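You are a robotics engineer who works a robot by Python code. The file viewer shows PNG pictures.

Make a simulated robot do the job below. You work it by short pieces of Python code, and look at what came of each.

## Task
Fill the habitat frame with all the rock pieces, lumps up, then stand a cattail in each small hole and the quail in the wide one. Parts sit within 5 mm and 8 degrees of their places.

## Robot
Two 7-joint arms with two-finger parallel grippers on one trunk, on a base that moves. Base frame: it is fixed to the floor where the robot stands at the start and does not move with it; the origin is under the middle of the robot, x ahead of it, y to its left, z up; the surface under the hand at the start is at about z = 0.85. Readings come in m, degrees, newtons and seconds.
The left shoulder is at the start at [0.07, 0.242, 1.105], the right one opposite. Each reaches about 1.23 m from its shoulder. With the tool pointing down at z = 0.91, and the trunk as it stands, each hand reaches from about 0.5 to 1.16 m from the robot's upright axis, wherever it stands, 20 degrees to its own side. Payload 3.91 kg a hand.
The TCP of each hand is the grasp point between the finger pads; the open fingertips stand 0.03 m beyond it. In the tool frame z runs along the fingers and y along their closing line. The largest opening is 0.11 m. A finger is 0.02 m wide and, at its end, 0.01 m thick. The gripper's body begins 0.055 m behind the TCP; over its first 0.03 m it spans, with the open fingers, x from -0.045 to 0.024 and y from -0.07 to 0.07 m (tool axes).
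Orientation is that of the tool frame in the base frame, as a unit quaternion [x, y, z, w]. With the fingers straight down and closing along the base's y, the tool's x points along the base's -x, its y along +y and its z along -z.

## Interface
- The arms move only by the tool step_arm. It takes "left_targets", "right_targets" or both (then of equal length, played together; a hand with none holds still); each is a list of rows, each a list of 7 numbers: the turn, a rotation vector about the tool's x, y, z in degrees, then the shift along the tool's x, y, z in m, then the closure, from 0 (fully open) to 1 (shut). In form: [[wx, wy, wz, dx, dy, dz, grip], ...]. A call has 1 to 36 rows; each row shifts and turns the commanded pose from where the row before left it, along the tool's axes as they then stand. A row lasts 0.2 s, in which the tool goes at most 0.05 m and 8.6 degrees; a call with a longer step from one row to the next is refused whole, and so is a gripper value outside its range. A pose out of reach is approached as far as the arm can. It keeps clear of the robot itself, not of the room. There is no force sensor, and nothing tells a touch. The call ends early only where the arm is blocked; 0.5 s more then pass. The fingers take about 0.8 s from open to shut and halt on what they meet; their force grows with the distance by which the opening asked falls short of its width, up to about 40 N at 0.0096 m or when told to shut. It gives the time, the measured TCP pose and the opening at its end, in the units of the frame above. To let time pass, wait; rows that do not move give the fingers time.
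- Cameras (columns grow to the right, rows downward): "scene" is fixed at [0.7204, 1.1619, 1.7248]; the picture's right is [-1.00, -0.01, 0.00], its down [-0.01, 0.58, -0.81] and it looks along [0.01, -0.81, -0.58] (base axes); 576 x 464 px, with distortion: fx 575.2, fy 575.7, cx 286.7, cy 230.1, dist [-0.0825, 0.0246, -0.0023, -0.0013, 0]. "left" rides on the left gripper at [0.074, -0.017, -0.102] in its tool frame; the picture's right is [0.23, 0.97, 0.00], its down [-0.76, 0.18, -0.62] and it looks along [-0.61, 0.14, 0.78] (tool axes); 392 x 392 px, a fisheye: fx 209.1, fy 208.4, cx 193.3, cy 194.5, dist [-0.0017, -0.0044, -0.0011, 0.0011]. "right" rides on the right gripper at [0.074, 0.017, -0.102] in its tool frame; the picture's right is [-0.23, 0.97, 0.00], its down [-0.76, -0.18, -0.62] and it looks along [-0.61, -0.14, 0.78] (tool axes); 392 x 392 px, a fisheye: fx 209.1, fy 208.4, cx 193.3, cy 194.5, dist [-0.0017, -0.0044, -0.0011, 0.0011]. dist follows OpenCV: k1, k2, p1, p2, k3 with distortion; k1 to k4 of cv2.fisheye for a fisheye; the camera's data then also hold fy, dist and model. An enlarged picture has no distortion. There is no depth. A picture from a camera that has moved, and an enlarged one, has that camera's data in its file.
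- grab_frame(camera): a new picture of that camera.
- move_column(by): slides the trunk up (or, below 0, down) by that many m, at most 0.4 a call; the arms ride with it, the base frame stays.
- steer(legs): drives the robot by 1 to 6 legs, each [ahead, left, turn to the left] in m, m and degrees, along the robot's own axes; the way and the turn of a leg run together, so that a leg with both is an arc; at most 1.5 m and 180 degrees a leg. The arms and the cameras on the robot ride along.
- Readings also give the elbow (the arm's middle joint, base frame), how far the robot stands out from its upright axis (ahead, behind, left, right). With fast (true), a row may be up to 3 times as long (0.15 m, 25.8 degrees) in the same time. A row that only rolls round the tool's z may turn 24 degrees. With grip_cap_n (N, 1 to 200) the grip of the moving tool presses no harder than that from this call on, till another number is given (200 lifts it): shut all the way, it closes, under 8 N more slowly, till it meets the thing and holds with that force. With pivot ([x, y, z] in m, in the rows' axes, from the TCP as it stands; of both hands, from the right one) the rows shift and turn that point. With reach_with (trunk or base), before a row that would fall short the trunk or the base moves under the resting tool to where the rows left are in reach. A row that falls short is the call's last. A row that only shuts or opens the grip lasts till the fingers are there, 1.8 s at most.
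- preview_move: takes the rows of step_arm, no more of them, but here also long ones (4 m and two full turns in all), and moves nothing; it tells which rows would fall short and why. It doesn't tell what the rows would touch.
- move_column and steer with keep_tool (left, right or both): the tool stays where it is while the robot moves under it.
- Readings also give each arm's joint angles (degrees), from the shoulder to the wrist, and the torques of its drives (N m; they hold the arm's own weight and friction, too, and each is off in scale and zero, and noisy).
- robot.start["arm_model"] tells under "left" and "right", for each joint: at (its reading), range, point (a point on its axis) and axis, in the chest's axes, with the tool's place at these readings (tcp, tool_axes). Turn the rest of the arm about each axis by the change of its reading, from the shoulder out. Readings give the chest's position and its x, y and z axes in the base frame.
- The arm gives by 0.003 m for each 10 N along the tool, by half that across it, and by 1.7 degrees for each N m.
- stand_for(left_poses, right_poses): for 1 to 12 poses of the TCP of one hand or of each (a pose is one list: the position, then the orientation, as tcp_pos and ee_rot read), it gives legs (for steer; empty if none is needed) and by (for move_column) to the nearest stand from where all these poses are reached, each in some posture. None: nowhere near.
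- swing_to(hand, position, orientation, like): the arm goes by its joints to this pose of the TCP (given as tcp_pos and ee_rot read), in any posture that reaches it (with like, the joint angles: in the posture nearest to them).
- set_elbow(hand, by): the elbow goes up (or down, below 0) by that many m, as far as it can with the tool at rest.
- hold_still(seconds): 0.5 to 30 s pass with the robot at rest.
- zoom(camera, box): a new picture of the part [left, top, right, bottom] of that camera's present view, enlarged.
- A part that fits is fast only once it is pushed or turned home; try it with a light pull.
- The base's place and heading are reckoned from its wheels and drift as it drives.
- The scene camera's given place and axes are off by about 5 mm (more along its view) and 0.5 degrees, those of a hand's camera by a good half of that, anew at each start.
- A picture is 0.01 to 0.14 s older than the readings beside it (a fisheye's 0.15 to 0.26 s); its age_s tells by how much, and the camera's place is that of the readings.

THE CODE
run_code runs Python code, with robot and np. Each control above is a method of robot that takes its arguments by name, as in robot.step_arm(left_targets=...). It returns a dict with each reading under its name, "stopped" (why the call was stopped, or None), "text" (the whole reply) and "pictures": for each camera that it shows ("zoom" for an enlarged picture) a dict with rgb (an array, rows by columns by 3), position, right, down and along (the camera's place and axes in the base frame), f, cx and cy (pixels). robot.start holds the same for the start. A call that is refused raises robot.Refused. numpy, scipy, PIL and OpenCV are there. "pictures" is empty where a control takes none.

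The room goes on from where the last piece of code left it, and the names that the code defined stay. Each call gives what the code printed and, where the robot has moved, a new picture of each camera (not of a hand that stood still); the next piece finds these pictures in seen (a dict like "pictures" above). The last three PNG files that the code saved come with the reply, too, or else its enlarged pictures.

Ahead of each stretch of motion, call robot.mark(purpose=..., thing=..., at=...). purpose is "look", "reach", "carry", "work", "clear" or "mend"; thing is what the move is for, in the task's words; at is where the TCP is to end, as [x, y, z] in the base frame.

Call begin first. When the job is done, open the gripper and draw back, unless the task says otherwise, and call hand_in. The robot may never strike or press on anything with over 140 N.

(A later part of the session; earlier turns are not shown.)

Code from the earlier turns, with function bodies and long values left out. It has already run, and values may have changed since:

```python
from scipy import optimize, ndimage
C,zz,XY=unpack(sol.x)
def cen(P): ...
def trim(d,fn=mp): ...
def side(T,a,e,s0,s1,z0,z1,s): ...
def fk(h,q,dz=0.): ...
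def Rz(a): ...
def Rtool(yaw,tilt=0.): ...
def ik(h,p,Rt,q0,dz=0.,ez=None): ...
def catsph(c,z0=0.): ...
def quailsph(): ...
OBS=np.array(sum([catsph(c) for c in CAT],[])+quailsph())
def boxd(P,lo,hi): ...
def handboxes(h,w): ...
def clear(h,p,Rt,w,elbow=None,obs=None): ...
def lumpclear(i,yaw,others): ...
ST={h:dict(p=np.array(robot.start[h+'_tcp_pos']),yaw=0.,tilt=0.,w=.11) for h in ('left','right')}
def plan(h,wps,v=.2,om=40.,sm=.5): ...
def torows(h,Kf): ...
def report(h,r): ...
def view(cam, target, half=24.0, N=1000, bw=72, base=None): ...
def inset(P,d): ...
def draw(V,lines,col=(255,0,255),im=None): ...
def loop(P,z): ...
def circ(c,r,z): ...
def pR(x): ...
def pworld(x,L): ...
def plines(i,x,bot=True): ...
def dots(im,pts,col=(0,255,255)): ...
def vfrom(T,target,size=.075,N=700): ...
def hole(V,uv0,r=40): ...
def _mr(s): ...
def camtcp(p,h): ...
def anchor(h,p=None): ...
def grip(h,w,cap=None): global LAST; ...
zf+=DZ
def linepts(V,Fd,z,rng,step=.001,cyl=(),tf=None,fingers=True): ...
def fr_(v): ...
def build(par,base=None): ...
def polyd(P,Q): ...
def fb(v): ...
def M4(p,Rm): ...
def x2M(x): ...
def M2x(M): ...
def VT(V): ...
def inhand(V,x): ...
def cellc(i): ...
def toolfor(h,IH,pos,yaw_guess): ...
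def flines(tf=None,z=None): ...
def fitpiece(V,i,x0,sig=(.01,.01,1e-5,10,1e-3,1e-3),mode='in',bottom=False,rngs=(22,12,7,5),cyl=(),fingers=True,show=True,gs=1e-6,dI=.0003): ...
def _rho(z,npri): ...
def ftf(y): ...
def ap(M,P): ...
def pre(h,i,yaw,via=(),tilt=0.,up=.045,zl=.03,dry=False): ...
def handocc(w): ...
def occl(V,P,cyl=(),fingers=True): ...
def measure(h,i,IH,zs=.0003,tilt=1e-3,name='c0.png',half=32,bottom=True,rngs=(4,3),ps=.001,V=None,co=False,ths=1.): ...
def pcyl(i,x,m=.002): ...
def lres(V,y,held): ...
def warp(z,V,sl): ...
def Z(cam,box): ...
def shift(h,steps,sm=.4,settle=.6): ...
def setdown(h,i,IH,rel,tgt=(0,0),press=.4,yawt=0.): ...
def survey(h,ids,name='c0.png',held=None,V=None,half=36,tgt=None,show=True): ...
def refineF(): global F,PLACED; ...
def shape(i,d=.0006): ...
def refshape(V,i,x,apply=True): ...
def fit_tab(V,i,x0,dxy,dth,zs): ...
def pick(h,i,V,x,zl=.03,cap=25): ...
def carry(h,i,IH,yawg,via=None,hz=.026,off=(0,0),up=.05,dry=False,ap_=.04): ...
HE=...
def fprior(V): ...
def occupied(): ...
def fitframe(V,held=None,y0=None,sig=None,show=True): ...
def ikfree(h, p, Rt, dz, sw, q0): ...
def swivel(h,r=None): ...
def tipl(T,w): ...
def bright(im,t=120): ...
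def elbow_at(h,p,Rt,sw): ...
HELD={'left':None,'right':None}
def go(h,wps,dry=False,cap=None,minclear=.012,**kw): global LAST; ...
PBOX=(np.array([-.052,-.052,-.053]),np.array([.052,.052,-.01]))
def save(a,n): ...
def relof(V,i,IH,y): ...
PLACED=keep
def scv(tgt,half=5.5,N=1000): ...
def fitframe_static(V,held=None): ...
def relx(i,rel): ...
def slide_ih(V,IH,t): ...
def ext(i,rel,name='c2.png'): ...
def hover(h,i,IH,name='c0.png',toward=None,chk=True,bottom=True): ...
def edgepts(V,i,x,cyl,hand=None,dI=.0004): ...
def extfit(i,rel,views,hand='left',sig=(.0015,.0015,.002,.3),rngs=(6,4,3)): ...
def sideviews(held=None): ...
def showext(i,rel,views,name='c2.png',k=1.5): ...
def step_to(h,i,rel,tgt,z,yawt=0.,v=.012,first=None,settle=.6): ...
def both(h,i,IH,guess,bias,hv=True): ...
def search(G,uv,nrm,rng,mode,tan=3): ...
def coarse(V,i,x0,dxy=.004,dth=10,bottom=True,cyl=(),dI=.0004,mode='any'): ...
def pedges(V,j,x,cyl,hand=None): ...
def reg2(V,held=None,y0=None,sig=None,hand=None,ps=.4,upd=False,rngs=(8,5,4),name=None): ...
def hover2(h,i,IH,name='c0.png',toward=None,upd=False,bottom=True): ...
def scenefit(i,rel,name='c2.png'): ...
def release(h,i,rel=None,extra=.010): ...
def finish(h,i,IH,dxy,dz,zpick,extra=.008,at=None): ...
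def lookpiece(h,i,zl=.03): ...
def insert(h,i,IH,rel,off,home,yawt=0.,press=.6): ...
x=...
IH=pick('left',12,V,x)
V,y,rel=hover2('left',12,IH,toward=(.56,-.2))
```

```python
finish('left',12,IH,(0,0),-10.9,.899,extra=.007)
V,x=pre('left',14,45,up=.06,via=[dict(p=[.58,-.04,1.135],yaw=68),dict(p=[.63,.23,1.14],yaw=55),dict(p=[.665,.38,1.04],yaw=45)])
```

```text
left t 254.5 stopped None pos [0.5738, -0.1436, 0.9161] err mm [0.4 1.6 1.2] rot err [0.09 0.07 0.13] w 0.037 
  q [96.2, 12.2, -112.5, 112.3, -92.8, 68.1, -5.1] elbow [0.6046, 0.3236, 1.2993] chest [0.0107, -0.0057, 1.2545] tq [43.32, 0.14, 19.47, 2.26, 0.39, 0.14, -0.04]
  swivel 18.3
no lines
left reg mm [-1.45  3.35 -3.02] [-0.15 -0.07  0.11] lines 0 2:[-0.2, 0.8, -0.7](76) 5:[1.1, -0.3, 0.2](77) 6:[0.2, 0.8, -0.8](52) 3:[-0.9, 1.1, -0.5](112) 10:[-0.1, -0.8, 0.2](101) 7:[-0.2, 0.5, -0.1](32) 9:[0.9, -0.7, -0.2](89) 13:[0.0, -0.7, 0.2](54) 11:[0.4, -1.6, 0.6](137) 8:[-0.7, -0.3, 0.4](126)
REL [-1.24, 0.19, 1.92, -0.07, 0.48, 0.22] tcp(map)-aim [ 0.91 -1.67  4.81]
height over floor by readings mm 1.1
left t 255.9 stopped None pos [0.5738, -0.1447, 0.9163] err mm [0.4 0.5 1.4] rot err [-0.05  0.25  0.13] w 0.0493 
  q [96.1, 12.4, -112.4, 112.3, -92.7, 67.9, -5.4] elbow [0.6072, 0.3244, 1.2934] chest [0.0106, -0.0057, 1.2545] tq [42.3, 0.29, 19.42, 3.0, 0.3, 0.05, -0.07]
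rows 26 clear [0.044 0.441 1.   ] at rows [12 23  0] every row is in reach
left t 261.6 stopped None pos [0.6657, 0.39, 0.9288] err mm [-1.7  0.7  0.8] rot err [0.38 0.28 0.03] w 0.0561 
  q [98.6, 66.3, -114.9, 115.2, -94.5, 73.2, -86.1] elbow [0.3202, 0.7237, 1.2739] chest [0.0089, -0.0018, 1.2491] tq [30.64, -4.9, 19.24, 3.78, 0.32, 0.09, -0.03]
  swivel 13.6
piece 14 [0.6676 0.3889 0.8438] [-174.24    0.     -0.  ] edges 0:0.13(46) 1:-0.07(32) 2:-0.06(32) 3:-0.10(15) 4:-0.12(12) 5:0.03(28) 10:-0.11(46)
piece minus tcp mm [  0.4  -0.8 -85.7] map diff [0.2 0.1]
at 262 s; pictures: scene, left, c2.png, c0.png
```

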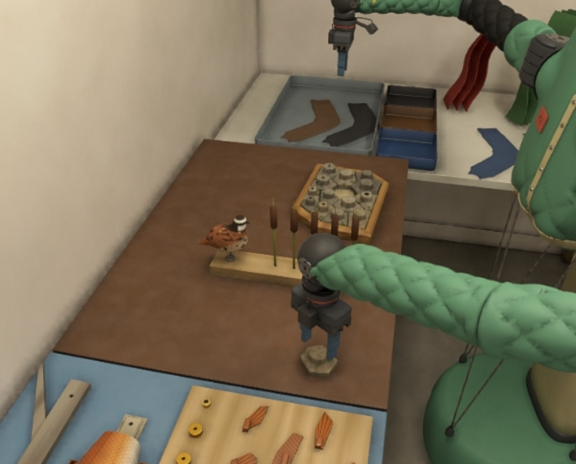

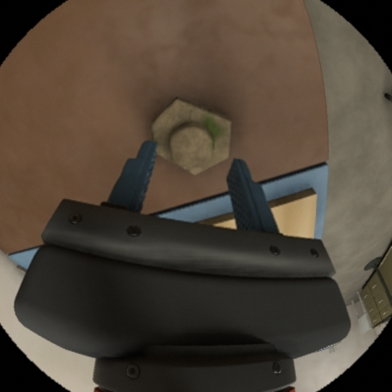

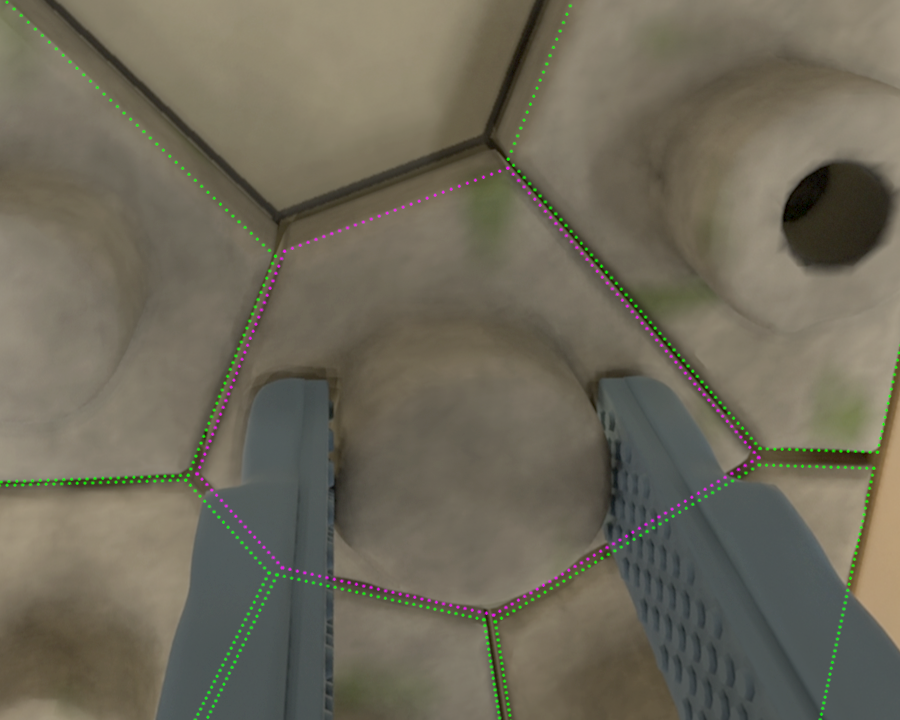

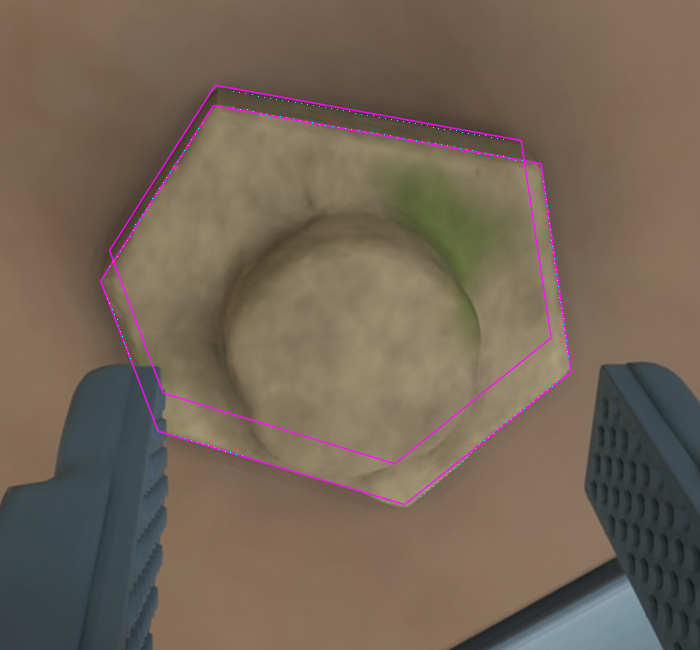

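```python
PLACED[12]=np.r_[cellc(12)+[-.0009,.0008],zf+.001,-.1,0,0]
vr=view('right',[.58,-.21,.875],half=18,N=1400,bw=40); y0,sg=fprior(vr); yr=reg2(vr,y0=y0,sig=sg,upd=.6,name='c2.png')
def gaps(i,rel):
    Q=pworld(relx(i,rel),np.c_[shape(i),np.zeros(len(shape(i)))])[:,:2]; out={}
    for j,xj in PLACED.items():
        if j==i: continue
        P=pworld(xj,np.c_[shape(j),np.zeros(len(shape(j)))])[:,:2]; best=-9
        for A,B_ in ((P,Q),(Q,P)):
            E=np.roll(A,-1,0)-A; No=-np.sign(cen(A)[1])*np.c_[-E[:,1],E[:,0]]/np.linalg.norm(E,axis=1)[:,None]; best=max(best,((B_[:,None]-A)*No).sum(-1).min(0).max())
        if best<.006: out[j]=round(best*1000,2)
    return out
s=optimize.minimize(lambda p:-min(gaps(14,np.r_[p[:2],0,p[2],0,0]).values()),[0,-.3,0],method='Nelder-Mead',options=dict(initial_simplex=[[0,0,0],[.5,0,0],[0,-.5,0],[0,0,.4]])); T14=s.x; print(np.round(T14,2),gaps(14,np.r_[T14[:2],0,T14[2],0,0]))
IH=pick('left',14,V,x); HELD['left']=PBOX
carry('left',14,IH,219,via=[dict(p=[.655,.33,1.10],yaw=80),dict(p=[.635,.21,1.16],yaw=108),dict(p=[.60,-.02,1.15],yaw=160),dict(p=[.582,-.20,1.03],yaw=208)],hz=.0155,off=T14[:2]-[1.2,0],ap_=.045)
V,y,rel=hover2('left',14,IH,toward=(.6,-.2)); r2=scenefit(14,rel,name='c1.png')
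```

```text
no lines
right reg mm [ 0.12  1.59 -3.73] [0.08 0.07 0.24] lines 0 1:[0.0, -1.7, -0.0](204) 2:[-0.2, 0.7, -0.6](112) 5:[1.5, -0.5, -0.3](114) 4:[-0.8, -1.3, -0.2](188) 6:[-0.7, 1.7, -0.2](128) 3:[-0.7, 1.1, -0.8](139) 10:[0.2, -0.3, -0.5](79) 7:[-0.0, 0.8, -0.0](104) 9:[1.2, -0.7, -0.0](166) 13:[0.1, -0.7, -0.1](221) 11:[0.2, -1.2, 0.5](147) 8:[-0.7, -0.4, 0.1](154) 12:[-0.9, 0.8, -0.4](139)
[ 0.18 -0.86 -0.1 ] {3: np.float64(1.07), 9: np.float64(1.79), 13: np.float64(1.07), 11: np.float64(1.07), 8: np.float64(2.08), 12: np.float64(2.95)}
left t 262.9 stopped None pos [0.6669, 0.3891, 0.8983] err mm [-1.1  0.5  0.3] rot err [0.42 0.18 0.03] w 0.0561 
  q [96.1, 65.5, -115.9, 114.2, -96.5, 70.5, -85.6] elbow [0.3259, 0.7203, 1.2608] chest [0.0088, -0.001, 1.2516] tq [30.77, -3.71, 19.31, 3.96, 0.28, 0.09, -0.04]
  swivel 14.2
piece 14 [0.6663 0.3893 0.842 ] [-174.17    0.     -0.  ] edges 0:0.17(46) 1:-0.01(17) 2:-0.13(9) 3:-0.13(9) 5:-0.06(28) 10:-0.16(46) 15:0.67(7)
left t 264.4 stopped None pos [0.6653, 0.3906, 0.8984] err mm [-2.7  2.   0.4] rot err [-0.11 -0.04  0.03] w 0.0369 
  q [96.0, 65.7, -115.8, 114.3, -96.6, 70.1, -85.7] elbow [0.323, 0.7242, 1.2623] chest [0.0087, -0.0011, 1.2516] tq [30.34, -3.13, 19.24, 3.29, 0.4, 0.14, -0.04]
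piece 14 [0.6658 0.3901 0.8447] [-174.24   -0.4    -0.2 ] edges 0:0.13(46) 1:-0.01(17) 4:-0.37(8) 5:0.07(28) 10:-0.16(46) 15:-0.34(3)
z [0.8983 0.898  0.8974 0.8982 0.8984] in hand [ 0.54  0.65 53.58]
rows 35 clear [0.062 0.403 0.038] at rows [13 17 10] every row is in reach
left t 271.5 stopped None pos [0.577, -0.2164, 0.9322] err mm [-1.2  0.9  0.7] rot err [ 0.03  0.25 -0.06] w 0.0369 
  q [104.3, 1.9, -117.4, 106.1, -82.6, 60.5, 138.1] elbow [0.5994, 0.2247, 1.3688] chest [0.0109, -0.0073, 1.2506] tq [43.89, 3.67, 18.48, -1.18, 0.35, 0.15, -0.04]
  swivel 29.0
no lines
left reg mm [-1.5  -0.7  -3.76] [ 0.25 -0.06  0.08] lines 0 1:[-0.2, -1.8, -0.3](91) 2:[-0.1, 0.5, -0.7](104) 5:[1.4, -0.4, -0.2](144) 4:[-1.0, -1.2, -0.6](48) 6:[-0.7, 1.7, -0.4](68) 3:[-0.8, 0.8, 0.8](178) 10:[0.4, -0.1, -0.2](77) 7:[0.2, 1.4, 0.5](84) 9:[1.1, -1.2, 0.4](119) 13:[-0.2, -0.8, 0.0](71) 11:[0.6, -1.7, 0.4](51) 8:[-0.7, -0.6, -0.2](119) 12:[-0.7, 1.5, 0.1](167)
REL [-1.56, -0.06, 18.64, -0.09, 0.09, 0.43] tcp(map)-aim [-0.29  0.97  4.15]
side views [-1.36 -0.07 18.54 -0.08] n [184] res px 1.03
at 272 s; pictures: scene, left, c2.png, c0.png, c1.png
```

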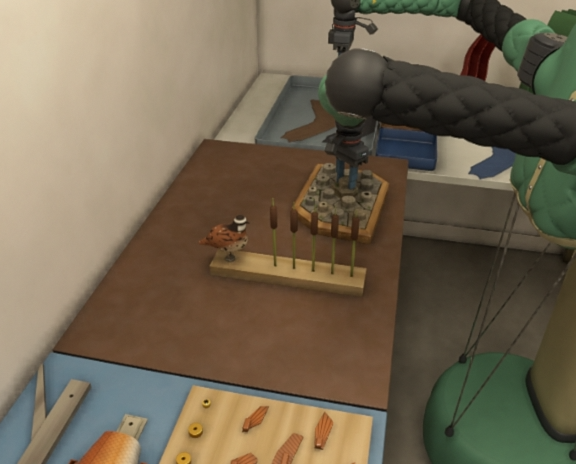

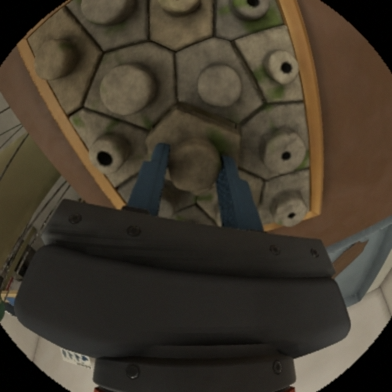

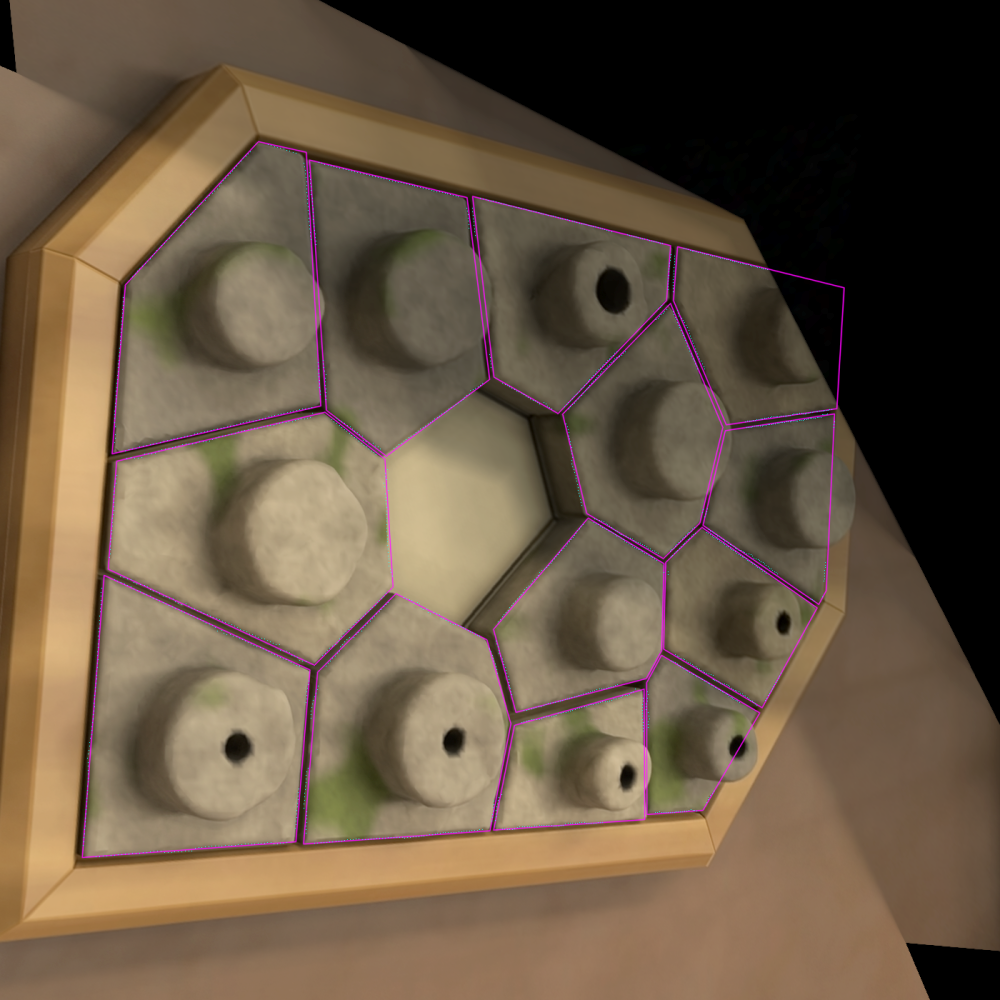

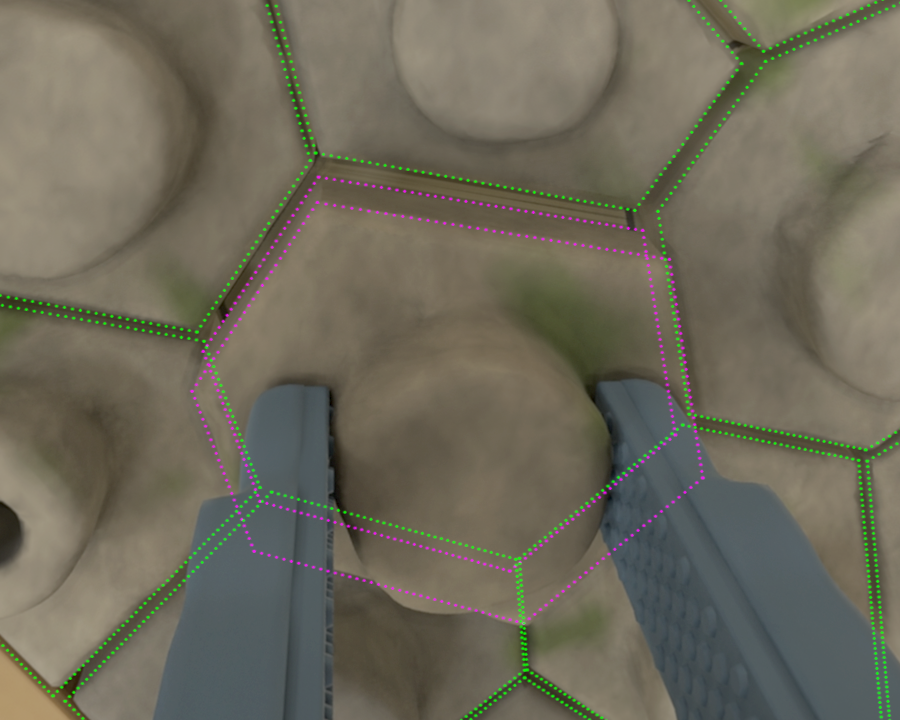

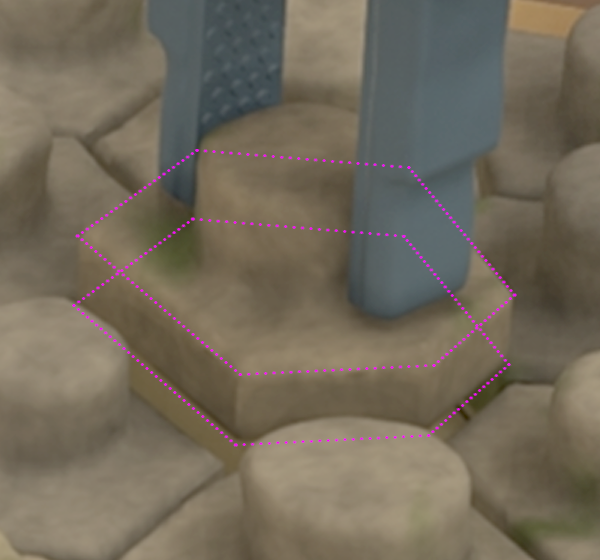

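```python
import inspect
print(ST)
print(HELD.keys(), np.shape(OBS))
```

```text
{'left': {'p': array([ 0.57821609, -0.2173234 ,  0.93150772]), 'yaw': np.float64(219.3250316371909), 'tilt': np.float64(0.0), 'w': np.float64(0.0)}, 'right': {'p': array([ 0.58, -0.53,  1.14]), 'yaw': np.float64(-12.054649899314846), 'tilt': np.float64(0.0), 'w': np.float64(0.03949999999999999)}}
dict_keys(['left', 'right']) (112, 4)
at 272 s; pictures: none, as the robot has not moved
```

```python
robot.mark(purpose='carry',thing='rock piece',at=(ST['left']['p']+[.0014,-.00045,-.017]).tolist())
shift('left',[(1.4,-.45,-.5,0,.003),(1.4,-.45,-7.5,0,.007)],settle=.3)
V,y,rel=hover2('left',14,IH,toward=(.6,-.2))
r=scenefit(14,rel); print(r)
```

```text
left t 274.0 stopped None pos [0.578, -0.2179, 0.9246] err mm [-1.6 -0.1  0.6] rot err [ 0.03  0.25 -0.06] w 0.0369 
  q [103.8, 1.7, -117.7, 105.7, -83.0, 60.2, 138.1] elbow [0.6031, 0.2259, 1.3662] chest [0.0109, -0.0073, 1.2506] tq [43.71, 3.33, 18.91, -0.81, 0.33, 0.15, -0.02]
  swivel 29.0
no lines
left reg mm [-0.42 -0.36 -3.81] [ 0.15 -0.13  0.11] lines 0 1:[0.0, -1.4, -0.3](78) 2:[0.3, 0.6, -0.6](95) 5:[1.9, -0.4, -0.4](143) 4:[-1.0, -1.3, -0.6](47) 6:[-0.7, 1.8, -0.0](61) 3:[-1.1, 0.9, -0.9](135) 10:[-0.5, 0.2, -0.1](72) 7:[0.2, 1.1, -0.0](80) 9:[1.4, -1.4, 0.3](114) 13:[-0.1, -0.9, 0.1](64) 11:[0.3, -1.6, 0.1](63) 8:[-0.8, -0.3, 0.0](109) 12:[-0.8, 0.8, -0.0](176)
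REL [0.64, -0.37, 12.13, -0.2, 0.28, 0.44] tcp(map)-aim [0.52 0.94 5.14]
side views [ 0.35 -0.35 11.45 -0.22] n [83] res px 0.51
[ 0.3453849  -0.3459832  11.45389431 -0.22397174  0.          0.        ]
at 274 s; pictures: scene, left, c0.png, c2.png
```

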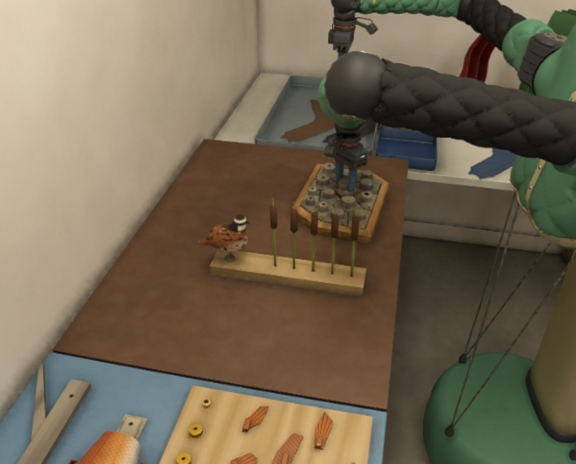

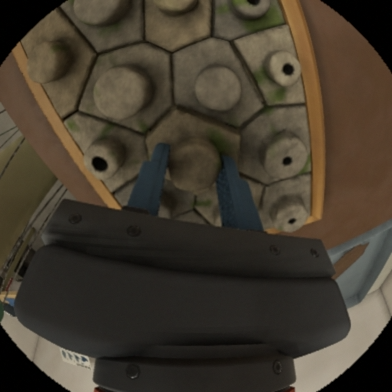

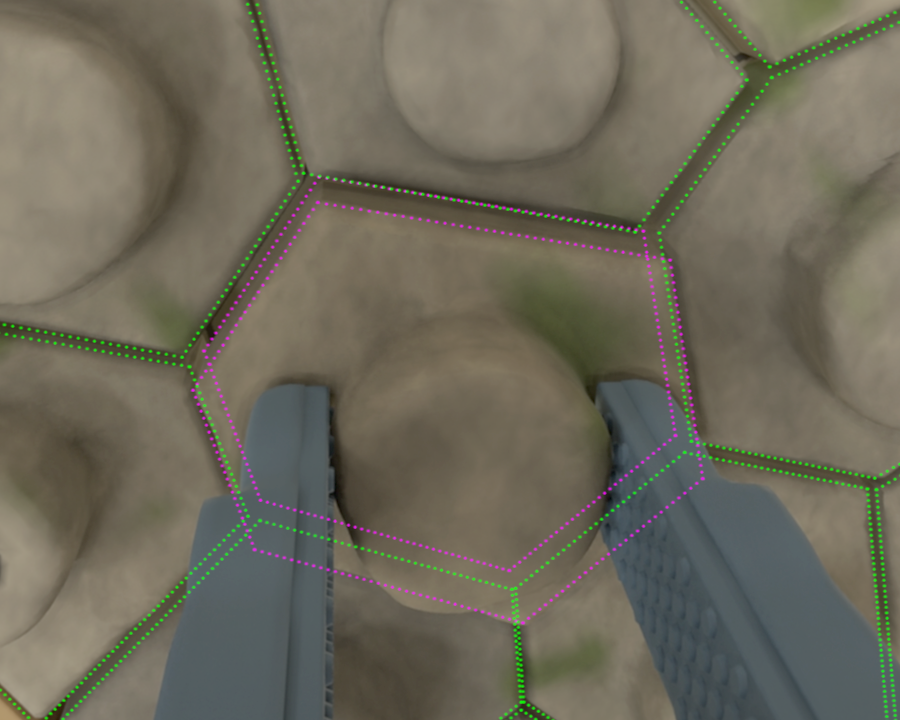

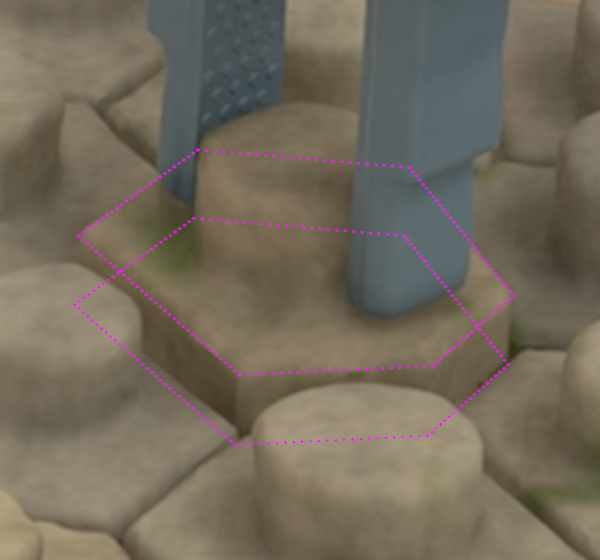

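```python
finish('left',14,IH,(0,0),-10.9,.8981,extra=.007)
print(ST)
```

```text
left t 275.7 stopped None pos [0.579, -0.2171, 0.9152] err mm [-0.6  0.7  2.1] rot err [ 0.03  0.25 -0.06] w 0.0369 
  q [103.1, 1.5, -118.3, 105.2, -83.7, 59.8, 138.1] elbow [0.6001, 0.2238, 1.3584] chest [0.0109, -0.0073, 1.2506] tq [43.75, 2.56, 18.24, -1.13, 0.31, 0.19, -0.02]
  swivel 28.9
no lines
left reg mm [-1.33 -0.83 -2.56] [ 0.2  -0.07  0.2 ] lines 0 1:[-0.4, -1.3, 0.3](22) 2:[0.7, 0.5, -0.4](89) 5:[1.1, -0.6, -0.6](103) 4:[-0.8, -1.4, -0.5](19) 6:[-1.2, 2.3, 0.2](73) 3:[-0.4, 1.0, 0.1](110) 10:[-0.6, -0.3, -0.6](61) 7:[0.2, 0.3, 0.6](85) 9:[0.5, -0.3, -0.1](91) 13:[0.1, -0.8, 0.3](60) 11:[0.7, -1.2, -0.1](61) 8:[0.0, -0.8, 0.3](96) 12:[-0.8, 0.6, 0.3](153)
REL [1.19, -0.47, 1.19, -0.21, 0.16, 0.41] tcp(map)-aim [1.04 0.96 5.1 ]
height over floor by readings mm 1.1
left t 276.5 stopped None pos [0.5785, -0.2169, 0.9139] err mm [-1.1  0.9  0.8] rot err [-0.01  0.36 -0.06] w 0.044 
  q [103.1, 1.5, -118.3, 105.3, -83.7, 59.9, 138.1] elbow [0.6001, 0.2238, 1.3584] chest [0.0108, -0.0073, 1.2506] tq [42.89, 3.36, 17.94, -0.66, 0.33, 0.14, -0.07]
{'left': {'p': array([ 0.57961609, -0.2177734 ,  0.91310772]), 'yaw': np.float64(219.32503163719082), 'tilt': np.float64(0.0), 'w': 0.0439}, 'right': {'p': array([ 0.58, -0.53,  1.14]), 'yaw': np.float64(-12.054649899314846), 'tilt': np.float64(0.0), 'w': np.float64(0.03949999999999999)}}
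at 277 s; pictures: scene, left, c2.png
```

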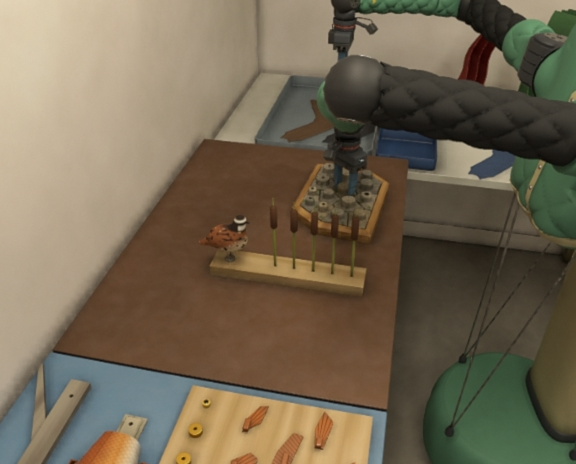

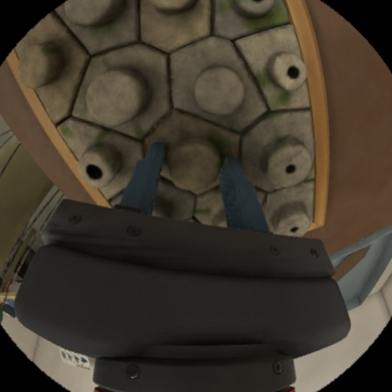

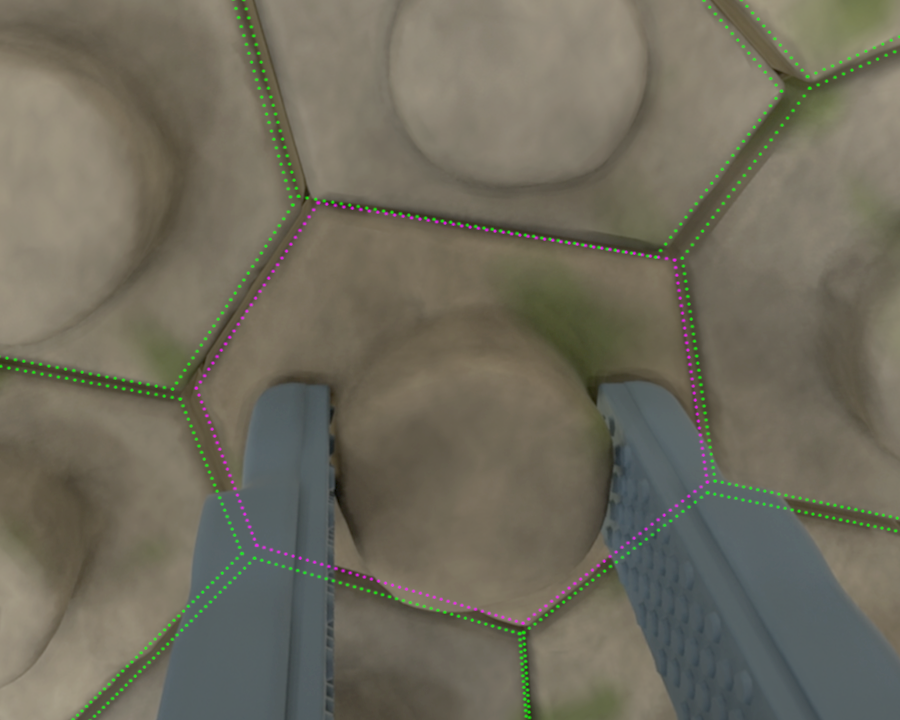

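```python
vs=scv([.72,.12,.95],half=10,N=1500); save(vs['rgb'],'a.png')
vr=view('right',[.72,.12,.95],half=20,N=1200); save(vr['rgb'],'b.png')
```

```text
code55:3: RuntimeWarning: divide by zero encountered in log
  def bright(im,t=120): m=np.percentile(im,70); return (255*(im/255.)**(np.log(t/255)/np.log(m/255))).astype(np.uint8)
at 277 s; pictures: a.png, b.png
```

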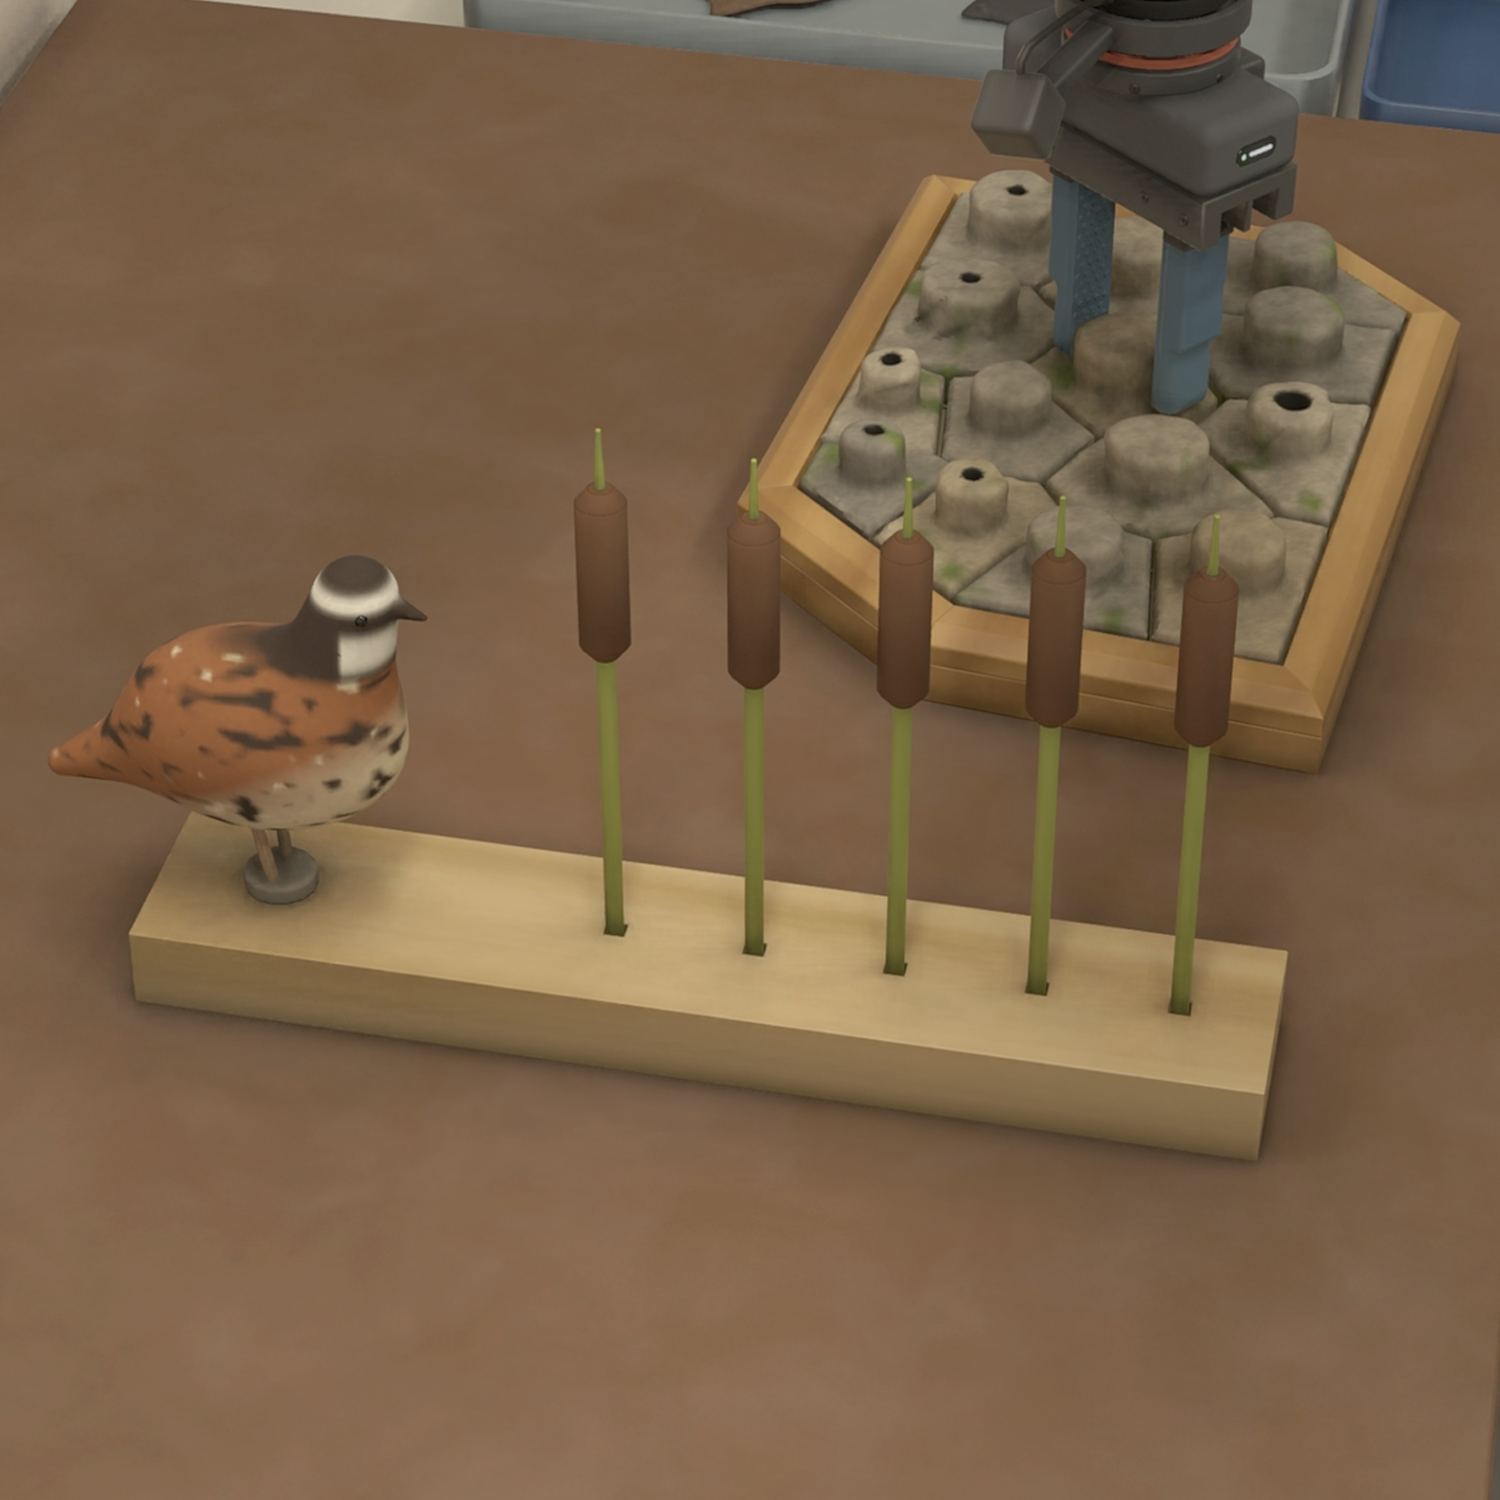

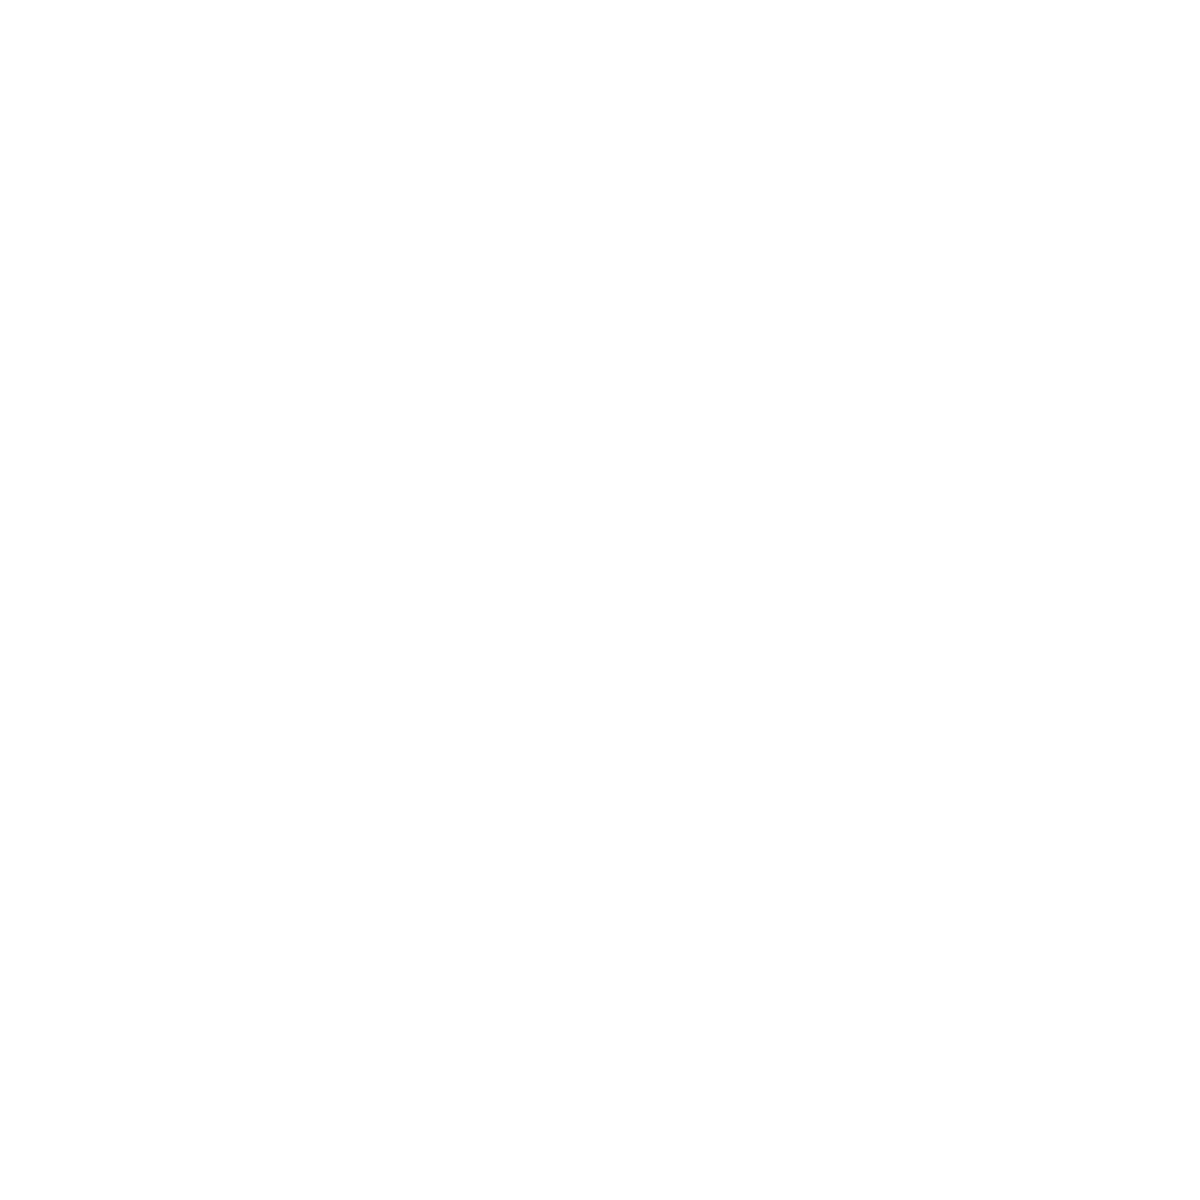

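```python
print(HE); print(C.keys())
vr=view('right',[.60,-.22,.89],half=22,N=1200); save(vr['rgb'],'b.png')
vl=view('left',[.65,-.18,.90],half=35,N=1200); save(vl['rgb'],'a.png')
print(robot.start['arm_model']['left'])
```

```text
{'right': {'t': array([ 0.0013, -0.0012]), 'w': array([-0.0002,  0.0007, -0.0015]), 'r': array([-0.22,  0.17]), 'rz': 0.2, 'sig': [0.0012, 0.0012, 0.0012, 0.13, 0.13, 0.2]}, 'left': {'t': array([0., 0.]), 'w': array([-0.001 ,  0.0005, -0.0032]), 'r': array([-0.11809063,  0.13584772]), 'rz': 0.06, 'sig': [0.0025, 0.0025, 0.0012, 0.17, 0.17, 0.2]}}
dict_keys(['s', 'l', 'r'])
{'at': [96.74, 51.73, -63.07, 119.42, -69.46, 115.19, -106.7], 'range': [[-66.0, 170.0], [-23.0, 147.0], [-147.0, 147.0], [2.0, 144.0], [-164.0, 164.0], [-115.0, 115.0], [-172.0, 172.0]], 'point': [[0.0597, 0.1564, 0.0012], [0.0597, 0.2431, 0.0012], [0.1594, 0.3704, 0.0139], [0.4156, 0.6472, 0.0634], [0.4875, 0.5241, 0.1445], [0.5733, 0.23, 0.2906], [0.5743, 0.2299, 0.2356]], 'axis': [[0.0, -1.0, 0.0005], [-0.1267, 0.0005, 0.9919], [-0.6144, -0.7851, -0.0781], [0.4657, -0.281, -0.8391], [-0.2529, 0.8664, -0.4305], [0.9575, 0.2879, 0.0168], [-0.0176, 0.0003, 0.9998]], 'slides': [False, False, False, False, False, False, False], 'tcp': [0.5767, 0.2299, 0.1007], 'tool_axes': [[-0.9998, -0.0006, -0.0176], [-0.0006, 1.0, -0.0004], [0.0176, -0.0003, -0.9998]]}
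at 277 s; pictures: b.png, a.png
```

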